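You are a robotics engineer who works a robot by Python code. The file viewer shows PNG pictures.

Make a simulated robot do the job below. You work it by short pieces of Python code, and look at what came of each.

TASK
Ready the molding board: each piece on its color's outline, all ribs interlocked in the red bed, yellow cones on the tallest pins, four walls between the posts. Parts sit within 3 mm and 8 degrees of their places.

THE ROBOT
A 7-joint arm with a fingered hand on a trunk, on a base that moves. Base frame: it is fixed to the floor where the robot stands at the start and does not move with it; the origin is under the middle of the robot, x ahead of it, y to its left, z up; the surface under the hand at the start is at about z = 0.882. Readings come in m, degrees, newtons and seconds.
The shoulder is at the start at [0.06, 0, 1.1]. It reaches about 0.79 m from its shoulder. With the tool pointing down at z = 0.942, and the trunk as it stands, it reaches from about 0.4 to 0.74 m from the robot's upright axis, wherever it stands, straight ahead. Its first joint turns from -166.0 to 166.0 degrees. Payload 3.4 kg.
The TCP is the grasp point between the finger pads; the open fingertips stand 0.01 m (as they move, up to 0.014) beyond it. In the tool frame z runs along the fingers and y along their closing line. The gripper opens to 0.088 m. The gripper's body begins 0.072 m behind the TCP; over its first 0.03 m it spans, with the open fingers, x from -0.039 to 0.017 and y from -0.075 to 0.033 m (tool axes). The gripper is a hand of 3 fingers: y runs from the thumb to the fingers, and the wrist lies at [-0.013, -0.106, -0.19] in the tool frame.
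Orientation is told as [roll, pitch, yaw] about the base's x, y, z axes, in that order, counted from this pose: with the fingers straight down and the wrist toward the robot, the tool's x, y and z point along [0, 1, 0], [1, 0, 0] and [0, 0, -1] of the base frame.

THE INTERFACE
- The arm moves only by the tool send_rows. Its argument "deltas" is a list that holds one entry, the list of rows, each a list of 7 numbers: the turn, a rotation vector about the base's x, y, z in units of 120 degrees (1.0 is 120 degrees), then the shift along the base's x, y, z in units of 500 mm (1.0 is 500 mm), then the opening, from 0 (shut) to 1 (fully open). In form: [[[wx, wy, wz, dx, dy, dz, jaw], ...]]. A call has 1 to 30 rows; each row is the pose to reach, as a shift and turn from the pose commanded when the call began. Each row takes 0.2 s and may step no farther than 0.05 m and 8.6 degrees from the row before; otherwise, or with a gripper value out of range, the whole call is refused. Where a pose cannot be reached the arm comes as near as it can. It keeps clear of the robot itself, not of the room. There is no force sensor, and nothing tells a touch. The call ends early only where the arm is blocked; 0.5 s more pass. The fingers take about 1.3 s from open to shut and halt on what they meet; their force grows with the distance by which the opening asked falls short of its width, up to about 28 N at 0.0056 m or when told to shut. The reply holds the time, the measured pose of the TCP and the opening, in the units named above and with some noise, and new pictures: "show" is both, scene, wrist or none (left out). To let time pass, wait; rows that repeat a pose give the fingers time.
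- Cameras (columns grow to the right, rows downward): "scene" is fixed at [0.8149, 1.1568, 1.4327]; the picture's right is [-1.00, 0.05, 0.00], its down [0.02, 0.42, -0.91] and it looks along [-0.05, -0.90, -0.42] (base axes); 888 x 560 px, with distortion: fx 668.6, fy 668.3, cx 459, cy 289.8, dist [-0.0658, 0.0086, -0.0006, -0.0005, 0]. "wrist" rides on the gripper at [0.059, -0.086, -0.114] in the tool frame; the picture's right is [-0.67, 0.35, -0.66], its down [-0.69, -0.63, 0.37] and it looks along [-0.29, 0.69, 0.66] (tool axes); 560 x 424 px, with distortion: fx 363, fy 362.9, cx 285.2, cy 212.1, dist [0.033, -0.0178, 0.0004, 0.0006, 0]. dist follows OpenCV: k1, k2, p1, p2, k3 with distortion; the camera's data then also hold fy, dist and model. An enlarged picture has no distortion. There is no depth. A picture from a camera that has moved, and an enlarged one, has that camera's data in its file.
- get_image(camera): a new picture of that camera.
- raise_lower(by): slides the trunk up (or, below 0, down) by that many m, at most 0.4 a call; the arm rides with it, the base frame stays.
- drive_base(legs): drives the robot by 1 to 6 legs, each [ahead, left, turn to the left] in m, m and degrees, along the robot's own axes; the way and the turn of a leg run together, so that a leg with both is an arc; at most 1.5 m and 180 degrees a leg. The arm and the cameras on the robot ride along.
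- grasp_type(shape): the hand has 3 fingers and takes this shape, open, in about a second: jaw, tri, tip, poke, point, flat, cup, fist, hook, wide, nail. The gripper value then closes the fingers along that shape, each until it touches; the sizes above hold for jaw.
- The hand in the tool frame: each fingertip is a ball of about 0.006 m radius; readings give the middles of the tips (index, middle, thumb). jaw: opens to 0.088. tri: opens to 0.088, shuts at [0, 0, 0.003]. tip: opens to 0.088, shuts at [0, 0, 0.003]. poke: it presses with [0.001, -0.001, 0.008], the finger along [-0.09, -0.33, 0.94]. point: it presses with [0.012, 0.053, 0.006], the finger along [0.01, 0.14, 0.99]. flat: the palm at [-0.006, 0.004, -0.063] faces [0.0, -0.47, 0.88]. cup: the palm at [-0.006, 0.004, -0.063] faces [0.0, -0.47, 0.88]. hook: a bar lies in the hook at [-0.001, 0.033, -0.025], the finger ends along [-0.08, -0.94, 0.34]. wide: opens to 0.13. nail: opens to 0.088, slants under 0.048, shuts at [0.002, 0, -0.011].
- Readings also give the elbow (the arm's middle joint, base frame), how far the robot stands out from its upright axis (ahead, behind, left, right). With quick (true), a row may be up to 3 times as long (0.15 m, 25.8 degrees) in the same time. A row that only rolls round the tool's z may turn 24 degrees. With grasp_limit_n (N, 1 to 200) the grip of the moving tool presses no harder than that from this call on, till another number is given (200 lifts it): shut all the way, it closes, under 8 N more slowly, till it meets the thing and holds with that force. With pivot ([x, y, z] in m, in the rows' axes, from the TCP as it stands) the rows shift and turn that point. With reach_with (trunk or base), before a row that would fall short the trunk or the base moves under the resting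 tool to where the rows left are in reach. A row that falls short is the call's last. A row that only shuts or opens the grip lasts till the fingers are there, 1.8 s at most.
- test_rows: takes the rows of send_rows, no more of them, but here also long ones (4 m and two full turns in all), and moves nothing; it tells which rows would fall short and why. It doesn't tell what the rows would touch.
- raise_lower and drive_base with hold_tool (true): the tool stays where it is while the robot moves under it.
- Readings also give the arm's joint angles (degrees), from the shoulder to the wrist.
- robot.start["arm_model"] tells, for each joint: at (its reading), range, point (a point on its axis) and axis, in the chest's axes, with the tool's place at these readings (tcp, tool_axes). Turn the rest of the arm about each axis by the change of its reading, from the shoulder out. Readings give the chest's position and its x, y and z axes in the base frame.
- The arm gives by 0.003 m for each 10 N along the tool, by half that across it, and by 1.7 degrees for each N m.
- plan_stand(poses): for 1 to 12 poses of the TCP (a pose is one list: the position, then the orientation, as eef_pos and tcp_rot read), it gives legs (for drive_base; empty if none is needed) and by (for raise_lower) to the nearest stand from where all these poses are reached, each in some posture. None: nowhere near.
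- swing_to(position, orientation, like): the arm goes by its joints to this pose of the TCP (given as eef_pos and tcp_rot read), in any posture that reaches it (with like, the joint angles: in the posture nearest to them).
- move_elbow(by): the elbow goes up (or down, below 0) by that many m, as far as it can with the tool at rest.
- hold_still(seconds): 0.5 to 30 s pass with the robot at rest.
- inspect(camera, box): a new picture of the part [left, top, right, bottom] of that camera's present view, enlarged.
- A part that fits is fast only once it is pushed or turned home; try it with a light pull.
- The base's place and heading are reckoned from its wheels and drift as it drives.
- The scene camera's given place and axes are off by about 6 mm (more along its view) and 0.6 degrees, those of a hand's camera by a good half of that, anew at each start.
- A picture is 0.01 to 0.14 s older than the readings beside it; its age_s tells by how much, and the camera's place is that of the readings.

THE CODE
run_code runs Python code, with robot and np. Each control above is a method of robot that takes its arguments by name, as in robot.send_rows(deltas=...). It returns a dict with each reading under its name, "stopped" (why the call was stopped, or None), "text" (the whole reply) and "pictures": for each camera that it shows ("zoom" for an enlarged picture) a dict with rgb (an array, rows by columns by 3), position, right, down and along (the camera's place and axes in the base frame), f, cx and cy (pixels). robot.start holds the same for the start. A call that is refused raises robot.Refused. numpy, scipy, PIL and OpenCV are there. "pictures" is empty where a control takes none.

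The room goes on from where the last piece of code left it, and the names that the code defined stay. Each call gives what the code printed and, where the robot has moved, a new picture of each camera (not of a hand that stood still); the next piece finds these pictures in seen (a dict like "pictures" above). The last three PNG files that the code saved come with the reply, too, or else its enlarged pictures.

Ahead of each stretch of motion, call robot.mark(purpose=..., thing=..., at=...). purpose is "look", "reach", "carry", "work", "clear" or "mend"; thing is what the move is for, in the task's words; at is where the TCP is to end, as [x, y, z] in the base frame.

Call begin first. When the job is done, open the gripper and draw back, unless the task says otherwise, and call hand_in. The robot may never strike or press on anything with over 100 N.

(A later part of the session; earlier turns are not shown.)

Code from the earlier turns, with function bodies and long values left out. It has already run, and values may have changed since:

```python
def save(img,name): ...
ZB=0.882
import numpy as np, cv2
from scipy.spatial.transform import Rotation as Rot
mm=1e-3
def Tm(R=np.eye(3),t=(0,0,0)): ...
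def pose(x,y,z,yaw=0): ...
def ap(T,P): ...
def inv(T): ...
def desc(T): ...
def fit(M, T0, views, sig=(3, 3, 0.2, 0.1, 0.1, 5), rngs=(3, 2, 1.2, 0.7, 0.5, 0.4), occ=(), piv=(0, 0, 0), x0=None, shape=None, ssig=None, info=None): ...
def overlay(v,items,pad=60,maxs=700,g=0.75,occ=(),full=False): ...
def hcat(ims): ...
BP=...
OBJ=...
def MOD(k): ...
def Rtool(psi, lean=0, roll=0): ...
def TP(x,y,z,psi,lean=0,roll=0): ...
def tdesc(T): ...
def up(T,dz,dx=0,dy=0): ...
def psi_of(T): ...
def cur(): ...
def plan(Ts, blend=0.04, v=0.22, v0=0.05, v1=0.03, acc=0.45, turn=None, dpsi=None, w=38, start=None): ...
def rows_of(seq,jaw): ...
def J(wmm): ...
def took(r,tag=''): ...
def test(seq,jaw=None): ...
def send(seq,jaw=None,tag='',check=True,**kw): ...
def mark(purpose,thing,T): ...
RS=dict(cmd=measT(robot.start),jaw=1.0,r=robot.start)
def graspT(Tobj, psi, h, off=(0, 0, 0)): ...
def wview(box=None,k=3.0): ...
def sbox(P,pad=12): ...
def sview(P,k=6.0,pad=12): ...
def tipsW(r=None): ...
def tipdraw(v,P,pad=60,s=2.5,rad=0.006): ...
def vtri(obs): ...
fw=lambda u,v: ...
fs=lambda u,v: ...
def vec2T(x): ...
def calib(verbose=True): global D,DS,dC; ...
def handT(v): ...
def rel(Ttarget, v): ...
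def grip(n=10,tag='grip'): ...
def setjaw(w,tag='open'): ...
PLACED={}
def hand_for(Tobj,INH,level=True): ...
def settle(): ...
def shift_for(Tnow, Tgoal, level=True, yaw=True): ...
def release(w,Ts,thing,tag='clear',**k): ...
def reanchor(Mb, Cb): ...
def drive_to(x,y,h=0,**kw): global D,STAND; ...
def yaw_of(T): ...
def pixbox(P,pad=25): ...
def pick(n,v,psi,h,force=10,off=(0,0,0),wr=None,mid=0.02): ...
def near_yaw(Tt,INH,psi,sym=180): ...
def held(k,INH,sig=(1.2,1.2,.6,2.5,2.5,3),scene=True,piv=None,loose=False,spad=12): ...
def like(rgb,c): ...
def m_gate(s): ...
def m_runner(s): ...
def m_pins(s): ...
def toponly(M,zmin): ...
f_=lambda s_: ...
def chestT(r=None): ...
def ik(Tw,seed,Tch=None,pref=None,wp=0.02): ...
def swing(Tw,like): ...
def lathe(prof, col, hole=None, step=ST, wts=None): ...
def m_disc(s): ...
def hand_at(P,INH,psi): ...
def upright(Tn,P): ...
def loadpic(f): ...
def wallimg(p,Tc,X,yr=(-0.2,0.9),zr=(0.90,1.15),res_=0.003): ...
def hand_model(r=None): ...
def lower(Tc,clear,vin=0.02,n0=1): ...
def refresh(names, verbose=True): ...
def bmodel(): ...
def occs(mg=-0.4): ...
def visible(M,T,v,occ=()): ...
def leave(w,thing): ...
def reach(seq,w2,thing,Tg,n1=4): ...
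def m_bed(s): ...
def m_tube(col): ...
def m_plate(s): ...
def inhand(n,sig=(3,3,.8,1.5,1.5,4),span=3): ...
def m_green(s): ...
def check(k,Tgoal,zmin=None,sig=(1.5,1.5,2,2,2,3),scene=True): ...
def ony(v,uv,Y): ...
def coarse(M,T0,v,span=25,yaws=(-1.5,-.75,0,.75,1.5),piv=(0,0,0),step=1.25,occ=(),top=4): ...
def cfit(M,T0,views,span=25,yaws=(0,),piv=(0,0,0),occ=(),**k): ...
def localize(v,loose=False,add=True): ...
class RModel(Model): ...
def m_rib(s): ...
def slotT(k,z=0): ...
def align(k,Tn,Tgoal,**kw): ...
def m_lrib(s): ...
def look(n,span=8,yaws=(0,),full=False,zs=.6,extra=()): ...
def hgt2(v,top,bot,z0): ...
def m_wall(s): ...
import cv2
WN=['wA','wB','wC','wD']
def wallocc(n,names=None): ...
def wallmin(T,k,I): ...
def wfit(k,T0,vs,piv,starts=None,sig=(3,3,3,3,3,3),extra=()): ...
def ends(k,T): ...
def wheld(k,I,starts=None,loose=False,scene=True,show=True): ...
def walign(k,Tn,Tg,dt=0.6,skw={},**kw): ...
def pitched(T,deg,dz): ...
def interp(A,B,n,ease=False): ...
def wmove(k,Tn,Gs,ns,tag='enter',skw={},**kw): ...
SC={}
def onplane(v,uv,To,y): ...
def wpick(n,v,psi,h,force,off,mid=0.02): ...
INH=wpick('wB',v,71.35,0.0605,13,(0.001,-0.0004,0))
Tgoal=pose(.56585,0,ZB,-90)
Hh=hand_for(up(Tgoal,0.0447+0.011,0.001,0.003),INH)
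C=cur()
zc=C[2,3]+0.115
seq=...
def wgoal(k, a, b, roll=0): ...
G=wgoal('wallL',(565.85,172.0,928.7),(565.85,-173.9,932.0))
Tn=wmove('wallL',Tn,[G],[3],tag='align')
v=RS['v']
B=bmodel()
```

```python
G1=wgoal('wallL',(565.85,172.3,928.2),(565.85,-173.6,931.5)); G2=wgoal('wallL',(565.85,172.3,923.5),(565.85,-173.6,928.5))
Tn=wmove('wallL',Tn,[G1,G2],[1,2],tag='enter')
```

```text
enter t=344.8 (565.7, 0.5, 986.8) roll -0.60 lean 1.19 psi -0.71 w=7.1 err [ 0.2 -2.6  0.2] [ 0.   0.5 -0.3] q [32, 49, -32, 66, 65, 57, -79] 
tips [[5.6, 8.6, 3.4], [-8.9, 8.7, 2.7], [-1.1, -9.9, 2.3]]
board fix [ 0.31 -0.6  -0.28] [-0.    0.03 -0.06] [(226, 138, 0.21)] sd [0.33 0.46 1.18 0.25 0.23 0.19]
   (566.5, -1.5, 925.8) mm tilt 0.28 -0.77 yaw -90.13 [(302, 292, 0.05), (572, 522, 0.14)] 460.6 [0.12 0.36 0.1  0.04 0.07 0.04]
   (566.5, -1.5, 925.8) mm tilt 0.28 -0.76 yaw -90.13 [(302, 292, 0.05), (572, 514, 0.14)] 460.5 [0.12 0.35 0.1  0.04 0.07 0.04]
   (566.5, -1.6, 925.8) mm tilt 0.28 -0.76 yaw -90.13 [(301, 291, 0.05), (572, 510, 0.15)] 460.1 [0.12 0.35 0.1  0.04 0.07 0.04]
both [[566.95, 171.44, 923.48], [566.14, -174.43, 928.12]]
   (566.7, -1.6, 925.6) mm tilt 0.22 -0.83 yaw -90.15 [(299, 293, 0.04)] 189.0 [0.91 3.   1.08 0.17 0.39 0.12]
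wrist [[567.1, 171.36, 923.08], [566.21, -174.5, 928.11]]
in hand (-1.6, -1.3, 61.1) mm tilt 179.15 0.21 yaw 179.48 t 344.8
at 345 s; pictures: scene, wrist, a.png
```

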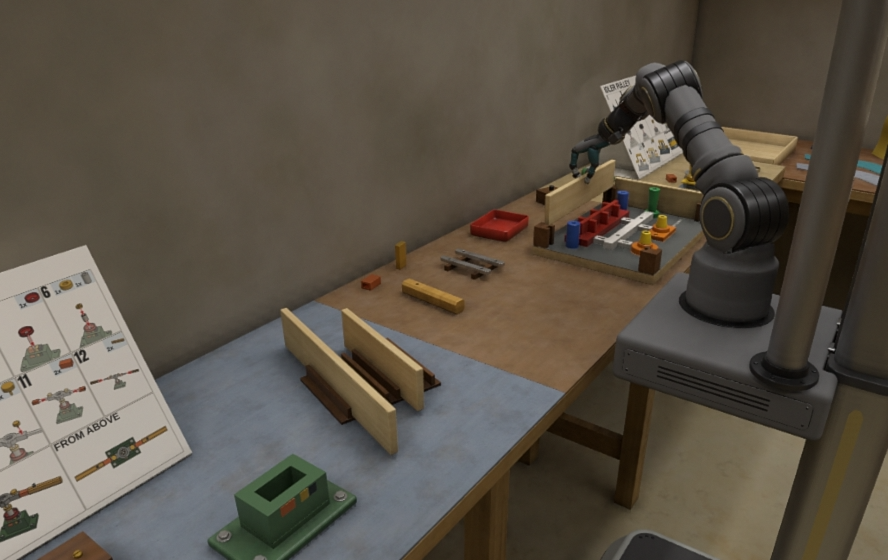

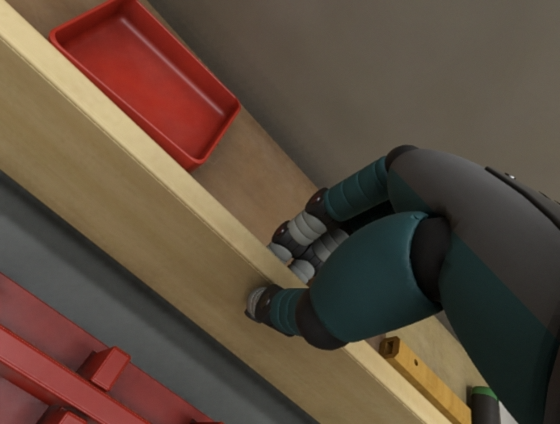

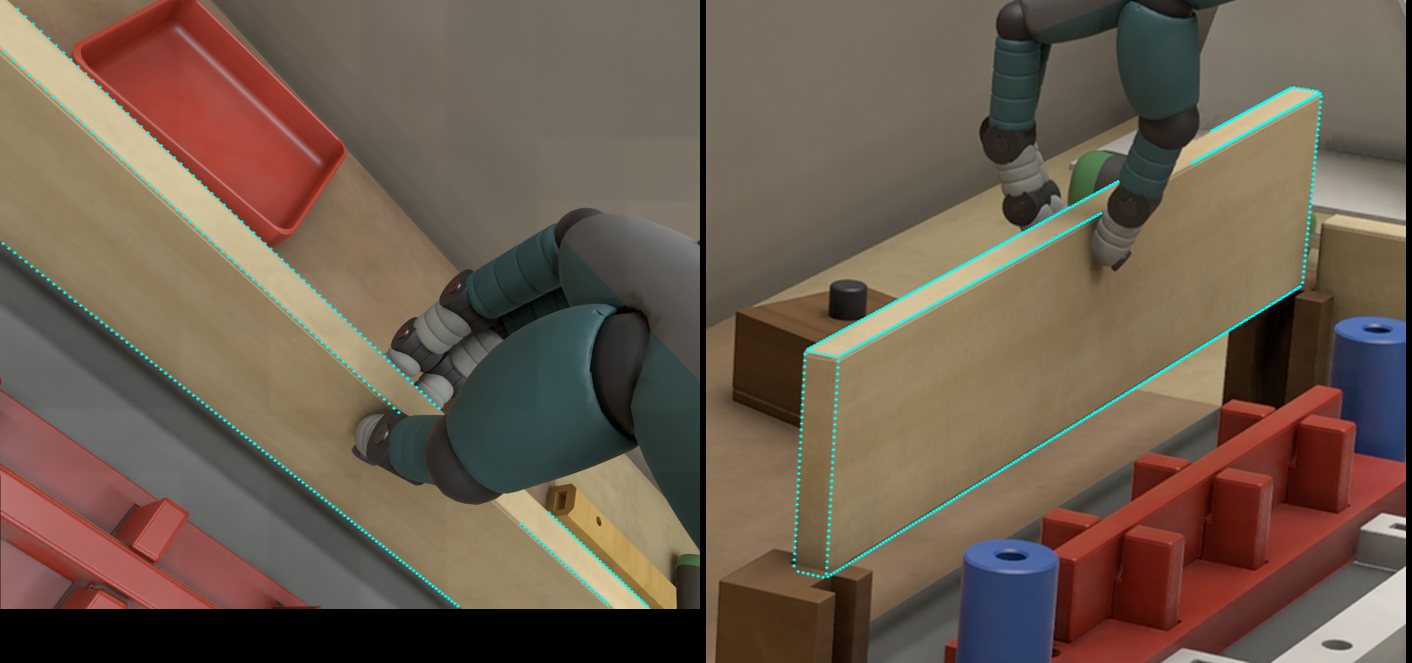

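```python
G1=wgoal('wallL',(566.2,173.2,922.5),(566.0,-172.7,928.0)); G2=wgoal('wallL',(566.2,173.2,919),(566.0,-172.7,921))
Tn=wmove('wallL',Tn,[G1,G2],[2,3],tag='enter')
```

```text
enter t=346.1 (566.2, 0.8, 983.3) roll -0.10 lean 0.89 psi -0.21 w=7.1 err [ 0.9 -3.6  2.4] [0.1 0.5 0.1] q [32, 50, -31, 66, 65, 57, -80] 
tips [[5.6, 8.6, 3.4], [-8.9, 8.7, 2.7], [-1.1, -9.9, 2.3]]
board fix [-0.4  -1.42 -0.18] [ 0.01  0.07 -0.13] [(236, 199, 0.17)] sd [0.35 0.47 1.17 0.24 0.22 0.16]
   (566.6, 1.5, 919.6) mm tilt -0.10 0.20 yaw -90.46 [(303, 299, 0.13), (558, 482, 0.15)] 399.3 [0.13 0.61 0.11 0.06 0.09 0.06]
   (566.6, 1.6, 919.6) mm tilt -0.10 0.20 yaw -90.46 [(303, 299, 0.13), (558, 482, 0.15)] 399.1 [0.13 0.61 0.11 0.06 0.09 0.06]
   (566.6, 1.6, 919.6) mm tilt -0.11 0.20 yaw -90.46 [(303, 301, 0.13), (557, 480, 0.15)] 398.6 [0.13 0.6  0.11 0.06 0.09 0.06]
both [[567.96, 174.49, 920.17], [565.17, -171.4, 918.97]]
   (566.2, 1.8, 920.2) mm tilt -0.01 0.42 yaw -90.37 [(303, 288, 0.03)] 185.6 [0.91 3.   1.1  0.17 0.4  0.12]
wrist [[567.35, 174.72, 921.52], [565.14, -171.16, 918.98]]
in hand (0.9, -0.5, 62.2) mm tilt 179.16 -0.29 yaw -179.94 t 346.1
at 346 s; pictures: scene, wrist, a.png
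```

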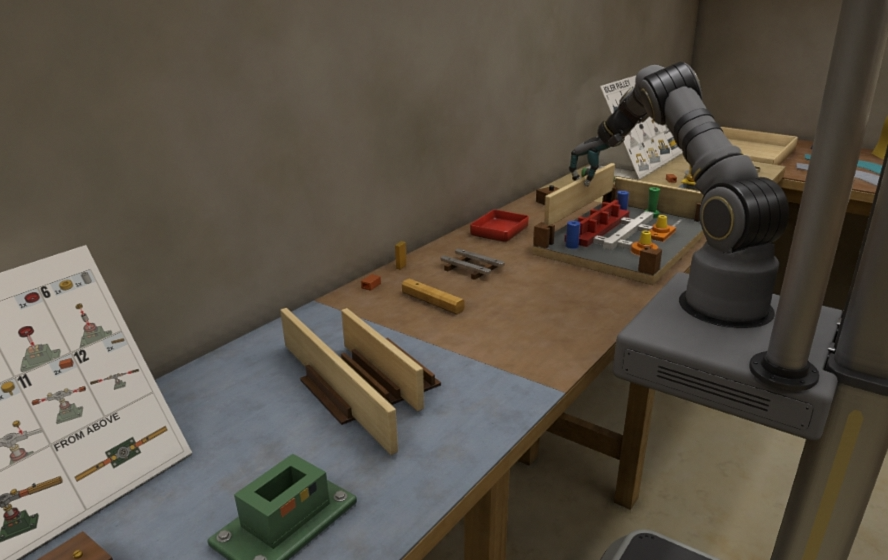

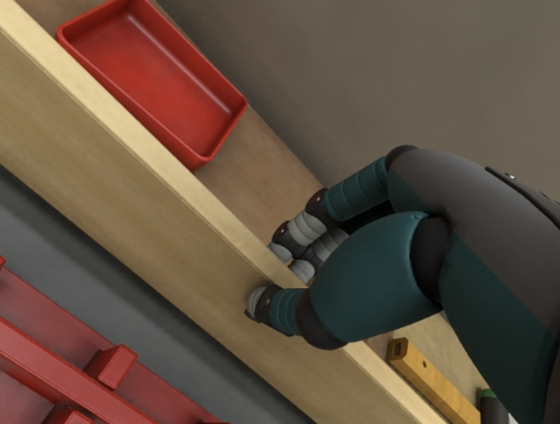

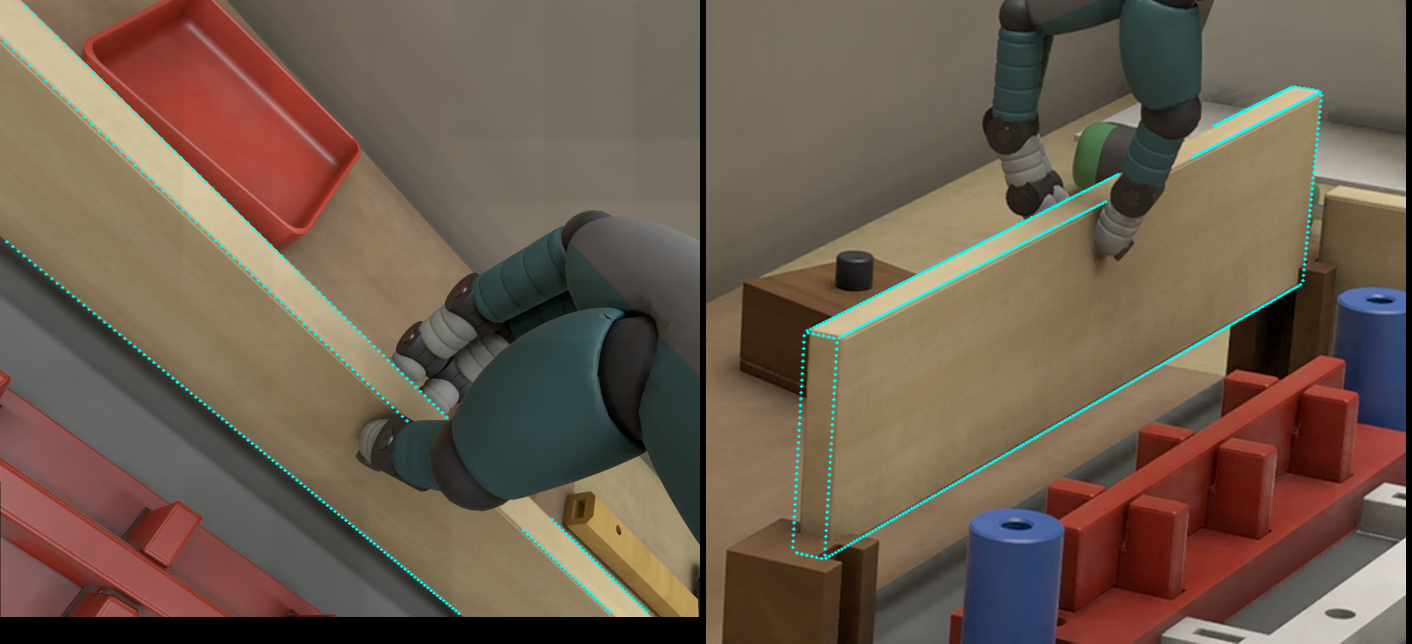

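```python
def wfit2(k,T0,vs,piv,extra=(),sig=(3,3,3,3,3,3),n=24,seed=0):
    M=MOD(k); oc=occs()+[(BP,np.eye(4),0)]+list(extra); rg=np.random.default_rng(seed); outs=[]; best=T0
    for i in range(n):
        d=rg.normal(size=6)*[2,1,1,1,.4,.3]*(0 if i==0 else 1 if i<n*.6 else .5)
        if i==int(n*.6): best=max(outs,key=lambda o:o['score'])['T']
        Ts=best@Tm(np.eye(3),np.array(piv))@Tm(Rot.from_euler('xyz',d[3:],degrees=True).as_matrix(),d[:3]*mm)@Tm(np.eye(3),-np.array(piv))
        outs.append(fit(M,Ts,vs,sig=sig,piv=piv,rngs=(2,1.5,1,.7,.5,.4),occ=oc))
    outs.sort(key=lambda o:-o['score'])
    for o in outs[:3]: print('  ',desc(o['T']),o['stats'],round(o['score'],1),np.round(o['sd'],2))
    return outs[0]['T']
v=RS['v']; s=RS['s']; piv=np.array([0,0,0.06])
T1=wfit2('wallL',Tn,[v,s],piv); print(ends('wallL',T1))
T2=wfit2('wallL',T1,[s],piv,n=10); print(ends('wallL',T2))
ims=[]
for y in (.174,-.174):
    q=sview(np.array([[.55,y,.90],[.58,y,.96]]),k=8,pad=8); ims.append(cv2.resize(np.clip(q['rgb'].astype(float)*1.7,0,255).astype(np.uint8),None,fx=1.7,fy=1.7,interpolation=cv2.INTER_CUBIC))
save(hcat(ims),'b.png'); save(overlay(s,[(MOD('wallL'),T1,(0,255,255))],pad=70,maxs=1000),'a.png')
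```

```text
(566.6, 1.6, 919.6) mm tilt -0.12 0.19 yaw -90.48 [(303, 301, 0.13), (558, 479, 0.15)] 398.6 [0.13 0.58 0.11 0.06 0.09 0.06]
   (566.6, 1.8, 919.6) mm tilt -0.11 0.18 yaw -90.48 [(303, 301, 0.13), (558, 486, 0.15)] 398.1 [0.13 0.59 0.11 0.06 0.09 0.06]
   (566.6, 1.8, 919.6) mm tilt -0.11 0.17 yaw -90.49 [(303, 301, 0.13), (557, 490, 0.15)] 398.0 [0.13 0.6  0.11 0.06 0.09 0.06]
[[568.0, 174.59, 920.14], [565.13, -171.3, 919.01]]
   (566.4, 0.5, 919.8) mm tilt 0.11 0.40 yaw -90.18 [(561, 541, 0.13)] 274.4 [1.05 2.17 0.73 0.04 0.18 0.05]
   (566.7, -0.2, 919.5) mm tilt 0.05 0.39 yaw -90.19 [(560, 539, 0.13)] 274.0 [1.04 2.13 0.72 0.04 0.18 0.05]
   (566.1, 1.3, 920.0) mm tilt 0.18 0.41 yaw -90.17 [(560, 540, 0.13)] 274.0 [1.06 2.19 0.74 0.04 0.18 0.05]
[[566.94, 173.44, 920.96], [565.85, -172.45, 918.56]]
at 346 s; pictures: a.png
```

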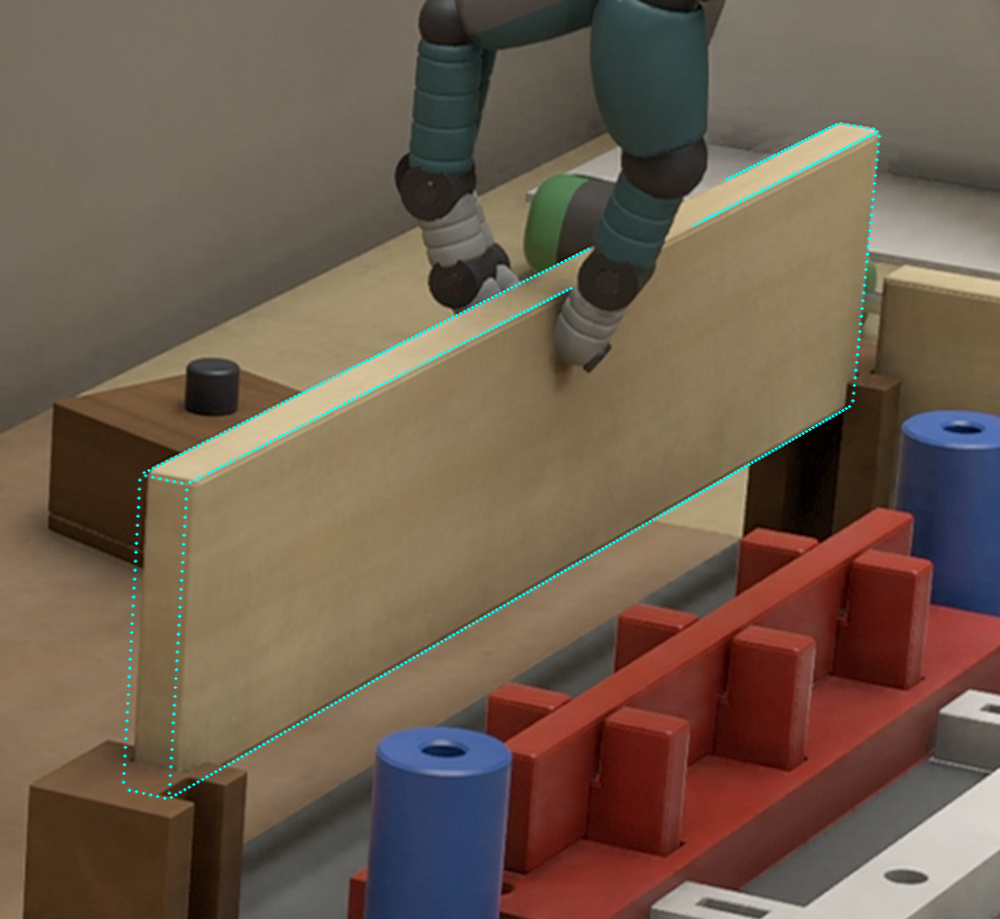

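```python
T2b=wgoal('wallL',(566.8,173.4,920.4),(565.9,-172.45,919.1),roll=0.1)
Tn=wmove('wallL',T2b,[up(Tgoal,0.030),up(Tgoal,0.004),up(Tgoal,-0.0005)],[2,3,2],tag='lower')
```

```text
lower t=347.7 (564.7, 2.3, 942.8) roll -0.10 lean 0.99 psi -0.11 w=7.2 err [-0.2 -1.9  0.2] [0.3 0.3 0.1] q [33, 53, -29, 68, 67, 53, -84] 
tips [[5.6, 8.6, 3.4], [-10.0, 8.9, 2.9], [-1.1, -9.9, 2.3]]
board fix [ 0.49 -0.72 -0.76] [-0.    0.07 -0.01] [(271, 257, 0.17)] sd [0.22 0.23 0.61 0.24 0.21 0.18]
   (566.6, -0.7, 881.4) mm tilt 0.60 0.00 yaw -90.04 [(303, 290, 0.04), (367, 331, 0.2)] 322.5 [0.2  0.54 0.18 0.05 0.12 0.04]
   (566.6, -0.7, 881.4) mm tilt 0.60 0.00 yaw -90.04 [(303, 289, 0.04), (367, 332, 0.2)] 322.5 [0.2  0.54 0.18 0.05 0.12 0.04]
   (566.6, -0.7, 881.4) mm tilt 0.60 0.00 yaw -90.04 [(303, 290, 0.04), (367, 331, 0.2)] 322.4 [0.2  0.54 0.18 0.05 0.12 0.04]
both [[566.69, 172.26, 881.37], [566.45, -173.64, 881.36]]
   (566.4, -0.6, 881.7) mm tilt 0.73 0.09 yaw -89.99 [(303, 292, 0.03)] 172.1 [0.9  3.   1.07 0.18 0.38 0.13]
wrist [[566.39, 172.35, 881.98], [566.44, -173.55, 881.44]]
in hand (-1.9, -0.0, 61.9) mm tilt 179.69 -0.04 yaw 179.86 t 347.7
at 348 s; pictures: scene, wrist, a.png
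```

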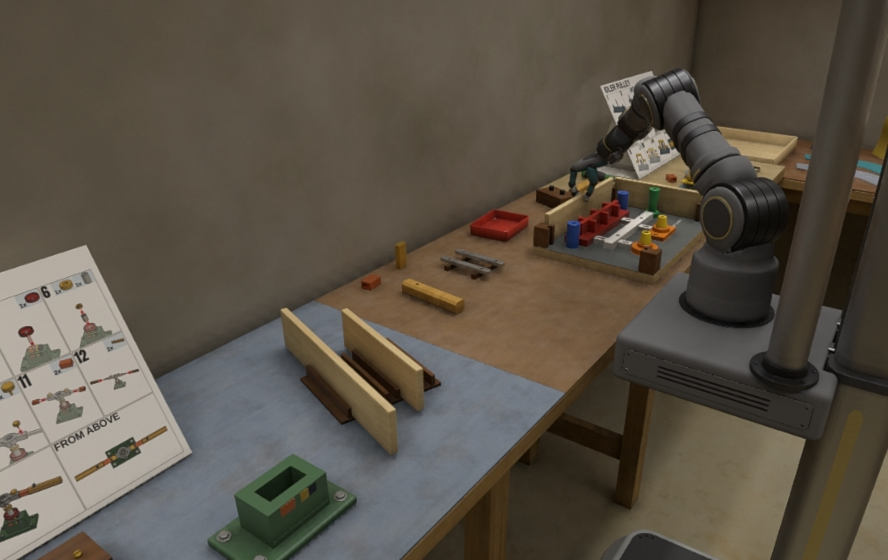

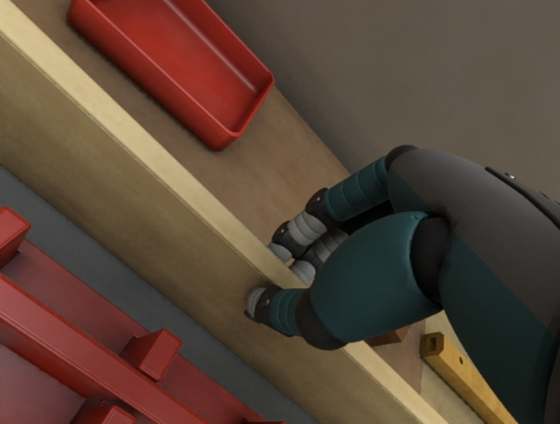

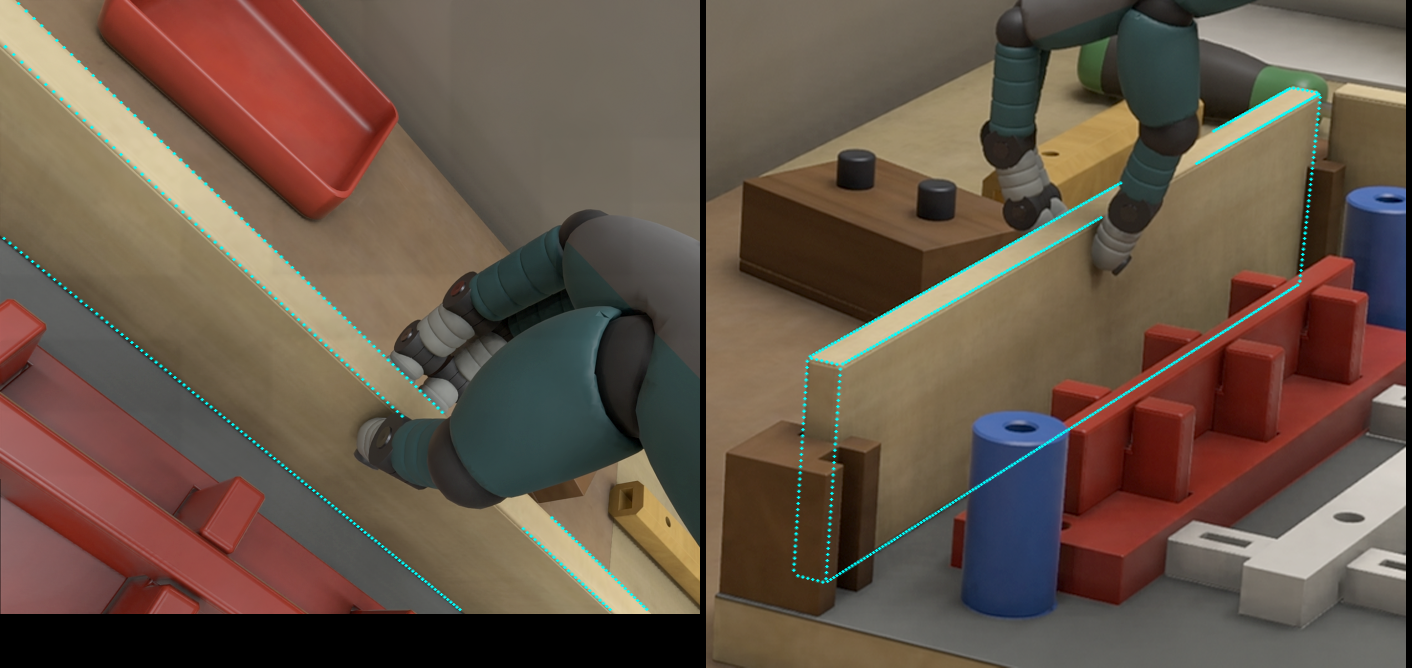

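```python
PLACED['wallB']=('wallL',pose(.5661,-.0004,ZB,-90)); WN.remove('wB')
Tg=graspT(OBJ['wA'][1],71.35,0.0595,(0.001,0,0)); H=up(Tg,0.045)
C=cur(); seq=plan([up(C,0.055),TP(.545,.40,0.995,0),H],blend=0.04,v=0.25,v0=0.06,v1=0.04,turn=(0.03,0.03)); print(len(seq),test(seq),test(seq[-1:]+[Tg,up(Tg,.115)]) if False else '')
leave(24,'long wall')
mark('reach','long wall',Tg); send(seq,J(24),tag='hover')
print(np.round(np.array(RS['r']['fingertips'])*1000,1).tolist())
v=look('wA',span=8,yaws=(-.5,0,.5),full=True,extra=wallocc('wA'))
```

```text
20 True 
open t=349.0 (564.5, 2.1, 942.5) roll -0.10 lean 0.99 psi -0.21 w=23.4 err [-0.4 -2.  -0.1] [ 0.3  0.3 -0. ] q [33, 53, -29, 68, 67, 53, -84] 
hover t=353.6 (550.6, 847.2, 971.7) roll 0.11 lean -0.60 psi 71.29 w=23.4 err [-1.5 -0.8 -0.8] [-0.5  0.3 -0.1] q [-45, 58, -10, 46, 35, 47, -46] 
[[4.6, 18.3, 2.6], [-10.2, 18.0, 2.7], [-0.3, -19.4, 2.5]]
wA (552.4, 847.1, 865.2) mm tilt -0.07 -0.02 yaw -18.59 moved [-0.1 -0.3  0.2] [(294, 216, 0.06)] [9.48 3.19 0.45 0.09 0.09 0.06]
at 354 s; pictures: scene, wrist, a.png
```

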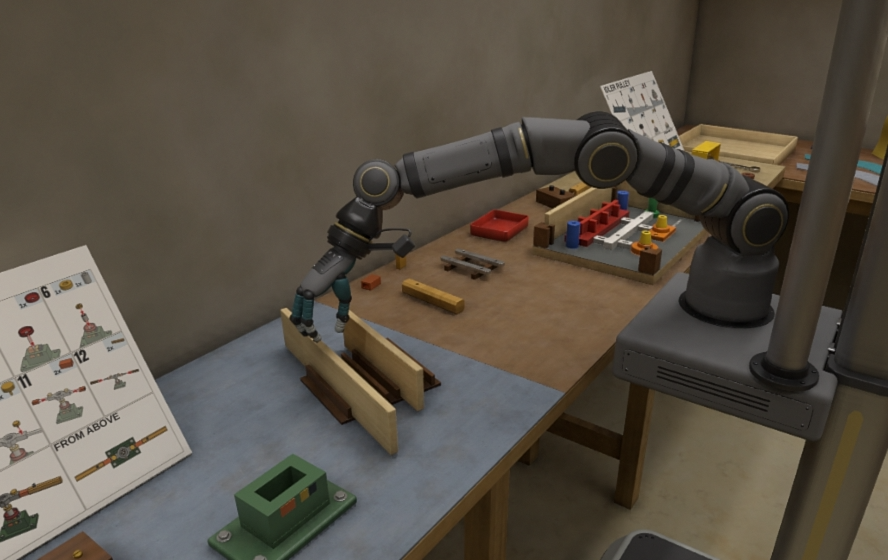

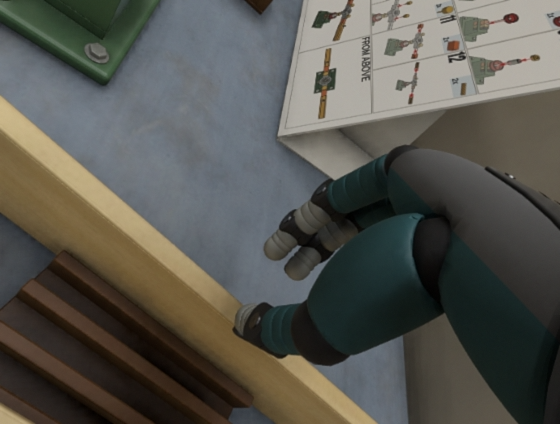

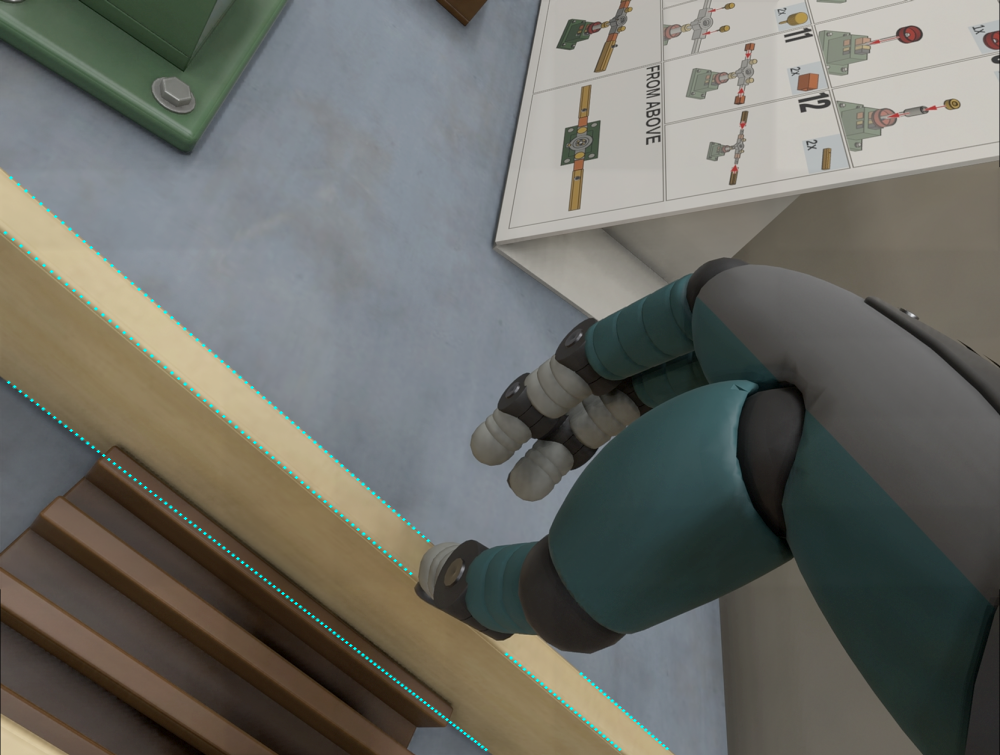

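```python
k_=v['rgb'].shape[1]/1000
print(np.round(onplane(v,(117*k_,445*k_),OBJ['wA'][1],-.007),1),np.round(onplane(v,(452*k_,709*k_),OBJ['wA'][1],-.007),1))
P=np.vstack([ap(OBJ[n][1],MOD(OBJ[n][0]).all(np.array([0,0,1.]))[:,:3]) for n in WN]); s=sview(P,k=4.0); s['occ']=[(hand_model(),handT(v),4*mm)]
for n in WN:
    o=fit(MOD(OBJ[n][0]),SC[n],[s],sig=(3,3,.05,.05,.05,1),rngs=(2,1.2,.7,.5),occ=wallocc(n)); print('scene',n,desc(inv(SC[n])@o['T']),o['stats'])
Tg=graspT(OBJ['wA'][1],71.35,0.0595,(0.001,0,0)); Tgoal=pose(.32215,0,ZB,-90)
Hh=hand_for(up(Tgoal,0.0447+0.011,-0.001,0.005),INH); zc=1.04
def frontpath(start):
    return plan([up(start,0.10),TP(.49,.42,zc,0),TP(.43,.2,zc,0),up(Hh,zc-Hh[2,3]),Hh],blend=0.035,v=0.22,v0=0.04,v1=0.03,acc=0.3,turn=(0.085,0.10),w=30,start=start)
seq=frontpath(Tg); print(len(seq),test([Tg]+seq))
for T in seq: print(tdesc(T), np.round(np.linalg.norm((ap(T,np.array([-0.013,-0.106,-0.19]))-np.array([.119,.378,1.1]))[:2]),3), np.round(wallmin(T,'wallL',INH)*1000).tolist())
a=v['rgb'][int(420*k_):int(480*k_),int(90*k_):int(170*k_)]; b=v['rgb'][int(675*k_):int(735*k_),int(400*k_):int(480*k_)]
save(hcat([cv2.resize(np.clip(x.astype(float)*2.2,0,255).astype(np.uint8),(640,480),interpolation=cv2.INTER_CUBIC) for x in (a,b)]),'a.png')
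```

```text
[-71.3  -7.   17.2] [69.8 -7.  15.3]
scene wA (0.6, -0.1, -0.0) mm tilt -0.04 -0.01 yaw -0.02 [(562, 411, 0.14)]
scene wC (0.0, 0.0, -0.0) mm tilt -0.00 0.00 yaw -0.02 [(415, 264, 0.2)]
26 True
(552.1, 847.8, 942.8) roll 0.00 lean -0.00 psi 71.35 0.55 [[390.0, 906.0, 881.0], [718.0, 794.0, 880.0]]
(552.1, 847.8, 969.8) roll 0.00 lean -0.00 psi 71.35 0.55 [[390.0, 906.0, 908.0], [718.0, 794.0, 907.0]]
(551.7, 845.4, 1008.4) roll 0.00 lean -0.00 psi 71.35 0.548 [[390.0, 903.0, 946.0], [717.0, 791.0, 946.0]]
(546.7, 810.5, 1028.7) roll 0.00 lean -0.00 psi 69.36 0.52 [[387.0, 874.0, 967.0], [710.0, 751.0, 966.0]]
(540.4, 767.2, 1030.0) roll 0.00 lean -0.00 psi 66.63 0.485 [[384.0, 838.0, 968.0], [701.0, 700.0, 968.0]]
(534.1, 723.8, 1031.2) roll 0.00 lean -0.00 psi 63.42 0.452 [[382.0, 803.0, 969.0], [691.0, 647.0, 969.0]]
(527.8, 680.5, 1032.5) roll 0.00 lean -0.00 psi 59.78 0.42 [[381.0, 770.0, 970.0], [679.0, 594.0, 970.0]]
(521.5, 637.1, 1033.7) roll 0.00 lean -0.00 psi 55.78 0.39 [[381.0, 736.0, 972.0], [666.0, 541.0, 971.0]]
(515.2, 593.7, 1035.0) roll 0.00 lean -0.00 psi 51.48 0.362 [[383.0, 703.0, 973.0], [653.0, 487.0, 973.0]]
(508.9, 550.4, 1036.2) roll 0.00 lean -0.00 psi 46.96 0.338 [[386.0, 670.0, 974.0], [637.0, 433.0, 974.0]]
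(502.6, 507.0, 1037.5) roll 0.00 lean -0.00 psi 42.29 0.318 [[389.0, 636.0, 975.0], [621.0, 379.0, 975.0]]
(496.3, 463.7, 1038.7) roll 0.00 lean -0.00 psi 37.52 0.301 [[394.0, 602.0, 977.0], [604.0, 327.0, 976.0]]
(489.0, 420.5, 1039.7) roll 0.00 lean -0.00 psi 32.73 0.289 [[399.0, 567.0, 978.0], [585.0, 275.0, 977.0]]
(478.5, 377.9, 1040.0) roll 0.00 lean -0.00 psi 27.98 0.279 [[401.0, 531.0, 978.0], [562.0, 225.0, 978.0]]
(467.0, 335.6, 1040.0) roll 0.00 lean -0.00 psi 23.34 0.273 [[402.0, 495.0, 978.0], [538.0, 176.0, 978.0]]
(455.5, 293.3, 1040.0) roll 0.00 lean -0.00 psi 18.88 0.274 [[403.0, 457.0, 978.0], [513.0, 129.0, 978.0]]
(443.9, 251.0, 1040.0) roll 0.00 lean -0.00 psi 14.66 0.28 [[403.0, 418.0, 978.0], [490.0, 83.0, 978.0]]
(431.2, 209.1, 1040.0) roll 0.00 lean -0.00 psi 10.75 0.291 [[402.0, 378.0, 978.0], [465.0, 38.0, 978.0]]
(412.5, 169.5, 1040.0) roll 0.00 lean -0.00 psi 7.23 0.302 [[394.0, 340.0, 978.0], [436.0, -3.0, 978.0]]
(390.7, 131.5, 1040.0) roll 0.00 lean -0.00 psi 4.14 0.315 [[381.0, 303.0, 978.0], [405.0, -42.0, 978.0]]
(368.9, 93.5, 1040.0) roll 0.00 lean -0.00 psi 1.57 0.333 [[367.0, 265.0, 978.0], [375.0, -81.0, 978.0]]
(348.0, 57.2, 1040.0) roll 0.00 lean -0.00 psi 0.24 0.356 [[350.0, 229.0, 978.0], [350.0, -117.0, 978.0]]
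(331.2, 27.8, 1039.1) roll 0.00 lean -0.00 psi 0.24 0.379 [[334.0, 200.0, 977.0], [334.0, -146.0, 977.0]]
(321.0, 10.0, 1025.4) roll 0.00 lean -0.00 psi 0.24 0.393 [[323.0, 182.0, 963.0], [323.0, -164.0, 963.0]]
(318.8, 6.3, 1008.8) roll 0.00 lean -0.00 psi 0.24 0.396 [[321.0, 178.0, 947.0], [321.0, -168.0, 946.0]]
(318.8, 6.2, 999.9) roll 0.00 lean -0.00 psi 0.24 0.396 [[321.0, 178.0, 938.0], [321.0, -168.0, 938.0]]
at 354 s; pictures: scene, wrist, a.png
```

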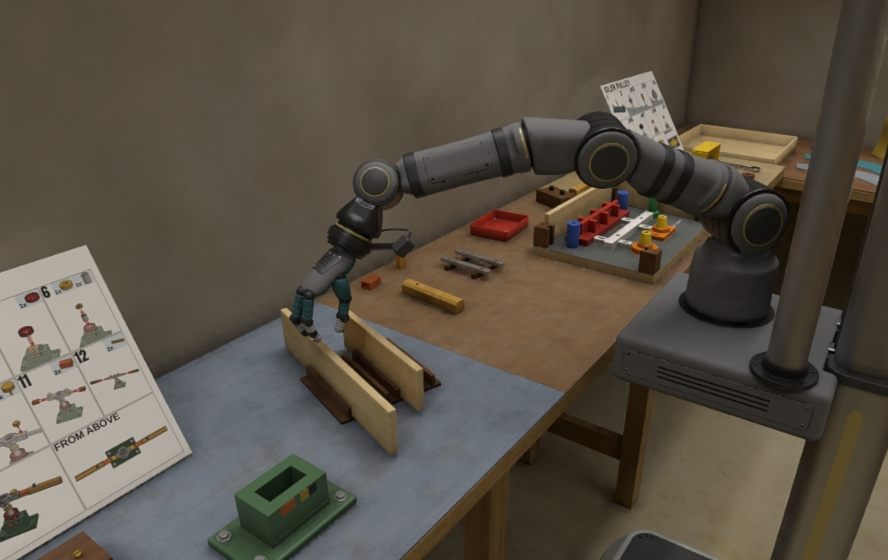

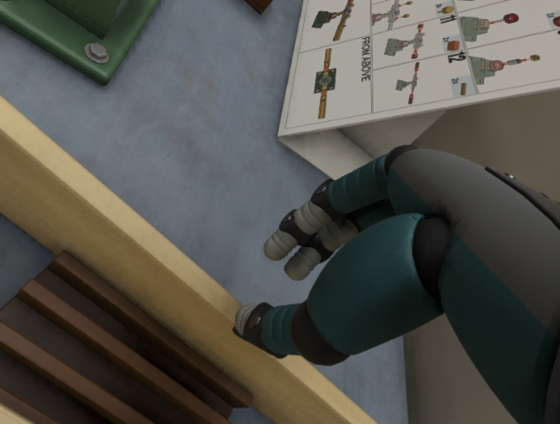

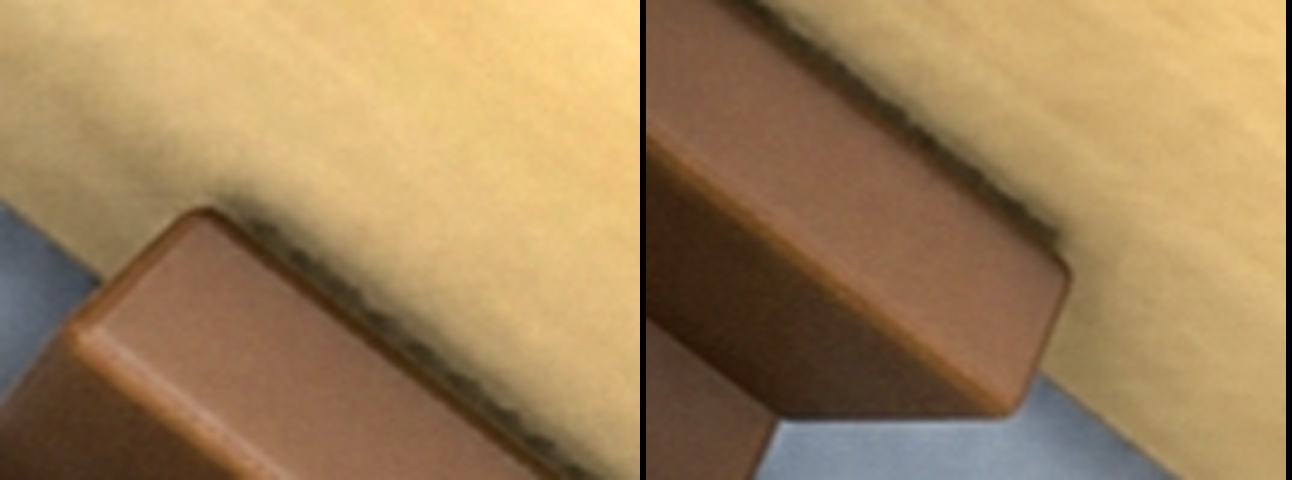

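```python
OBJ['wA'][1]=OBJ['wA'][1]@pose(-0.001,0,0,0)
INH=wpick('wA',v,71.4,0.0595,13,(0.001,0,0))
```

```text
down t=355.7 (551.9, 847.1, 929.3) roll 0.11 lean -0.50 psi 71.19 w=23.4 err [ 0.1 -1.1  1.7] [-0.4  0.3 -0.3] q [-44, 61, -8, 50, 36, 41, -50] 
grip t=357.1 (551.8, 847.2, 929.0) roll 0.11 lean -0.50 psi 71.19 w=8.2 err [ 0.1 -1.   1.4] [-0.4  0.3 -0.3] q [-44, 61, -8, 50, 36, 41, -50] 
  tips [[4.8, 9.2, 3.0], [-9.8, 10.0, 2.5], [0.3, -10.5, 1.8]]
   (551.4, 847.6, 865.4) mm tilt 0.27 0.07 yaw -18.54 [(307, 223, 0.05)] 122.4 [0.95 0.46 0.44 0.21 0.14 0.12]
   (551.5, 847.8, 864.9) mm tilt 0.08 0.04 yaw -18.56 [(308, 218, 0.06)] 121.8 [0.95 0.46 0.44 0.21 0.14 0.12]
   (551.5, 847.7, 865.2) mm tilt 0.18 0.05 yaw -18.55 [(306, 222, 0.06)] 121.3 [0.95 0.46 0.44 0.21 0.14 0.12]
in hand (551.5, 847.6, 865.4) mm tilt 0.27 0.07 yaw -18.54 | (0.1, 1.9, 62.4) mm tilt -179.27 0.10 yaw 179.72
at 357 s; pictures: scene, wrist, a.png
```

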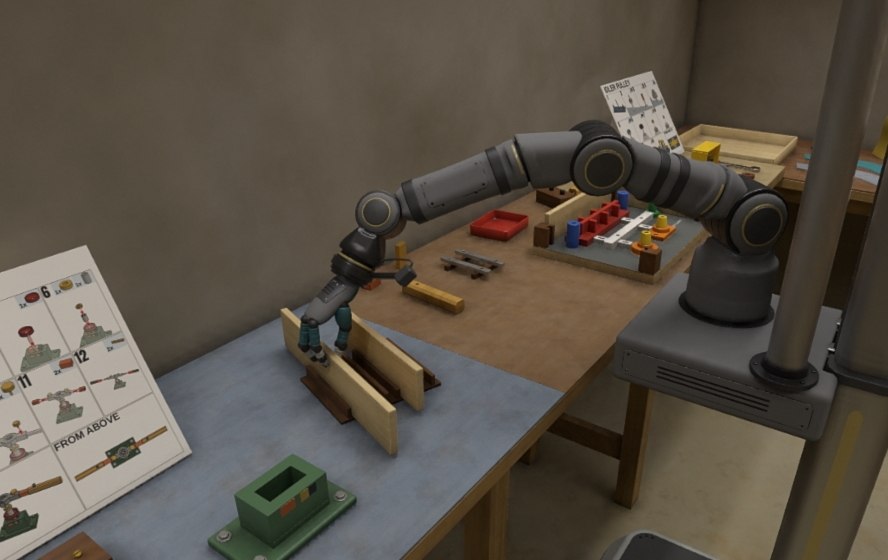

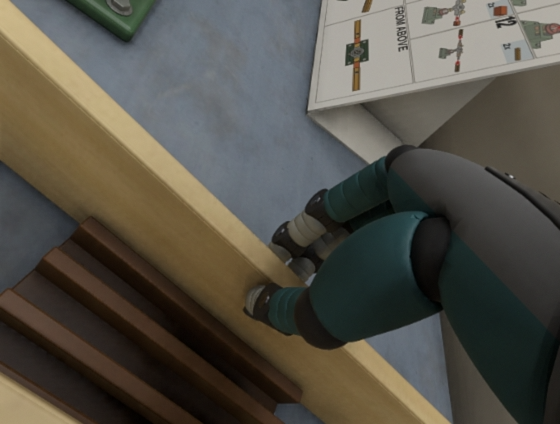

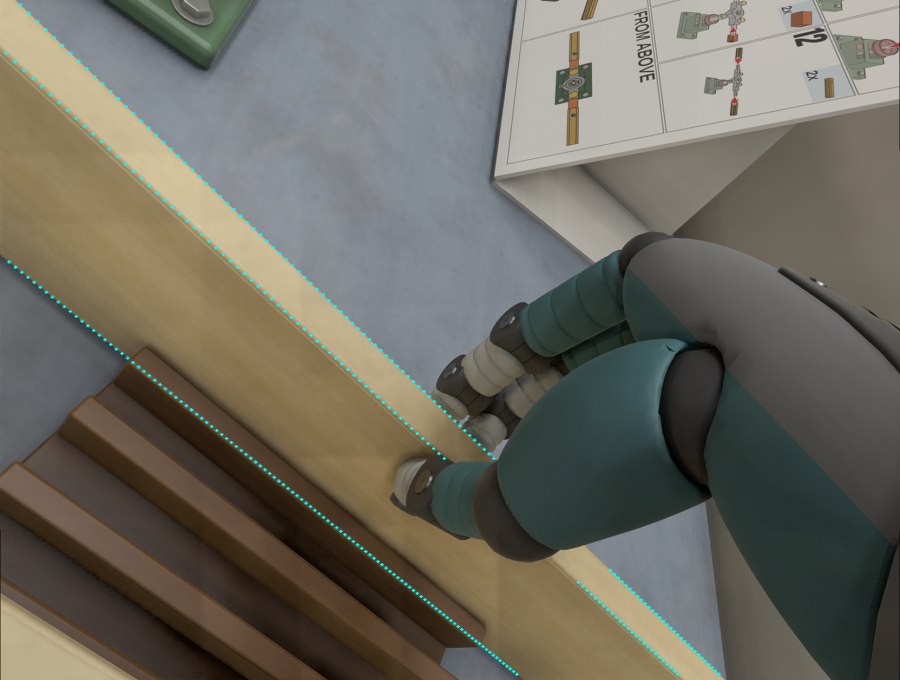

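```python
INHp=Tm(Rot.from_euler('xyz',[179.4,0.1,179.7],degrees=True).as_matrix(),np.array([0.1,-0.5,62.0])*mm)
Hh=hand_for(up(Tgoal,0.0447+0.011,-0.001,0.005),INHp); seq=frontpath(cur()); print(len(seq),tdesc(Hh))
mark('carry','long wall',hand_for(Tgoal,INHp)); send(seq,tag='carry'); print('tips',np.round(np.array(RS['r']['fingertips'])*1000,1).tolist())
Tn=wheld('wallL',INHp,starts=[(a,dz,dy) for a in (-2,0,2) for dz in (-1,1) for dy in (-1,1)])
v=RS['v']; B=bmodel(); save(overlay(v,[(B,np.eye(4),(0,255,255))],pad=90,maxs=1000,full=True,occ=[(MOD('wallL'),Tn,0)]+occs()),'b.png')
```

```text
26 (321.6, 4.9, 999.7) roll 0.00 lean -0.00 psi -0.30
carry t=363.3 (322.3, 1.7, 1000.8) roll 0.00 lean -0.21 psi -0.21 w=7.1 err [ 0.6 -3.2  1.1] [0.  0.2 0.1] q [30, 32, -58, 104, 69, 72, -114] 
tips [[5.2, 8.7, 3.4], [-9.8, 10.0, 2.5], [0.9, -9.0, 1.9]]
board fix [-0.87 -0.68 -0.31] [ 0.01 -0.15 -0.  ] [(1713, 1280, 0.22)] sd [0.19 0.5  0.3  0.1  0.07 0.11]
   (319.8, 0.1, 941.2) mm tilt 0.46 -1.72 yaw -90.33 [(298, 293, 0.13), (556, 299, 0.2)] 328.1 [0.26 2.08 0.31 0.16 0.11 0.12]
   (319.8, 0.0, 941.1) mm tilt 0.45 -1.71 yaw -90.33 [(298, 293, 0.13), (556, 301, 0.2)] 327.9 [0.26 1.97 0.31 0.16 0.11 0.12]
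   (319.8, 0.0, 941.2) mm tilt 0.45 -1.72 yaw -90.33 [(298, 293, 0.13), (556, 302, 0.2)] 327.8 [0.26 1.98 0.31 0.16 0.11 0.11]
both [[320.82, 172.95, 935.99], [318.82, -172.79, 946.36]]
   (319.0, -0.1, 943.2) mm tilt 1.27 -1.96 yaw -90.43 [(292, 291, 0.04)] 179.6 [0.79 3.   1.   0.19 0.33 0.13]
wrist [[320.24, 172.73, 937.28], [317.68, -172.95, 949.12]]
in hand (-1.4, -0.8, 59.3) mm tilt -179.39 1.70 yaw -179.92 t 363.3
at 363 s; pictures: scene, wrist, a.png, b.png
```

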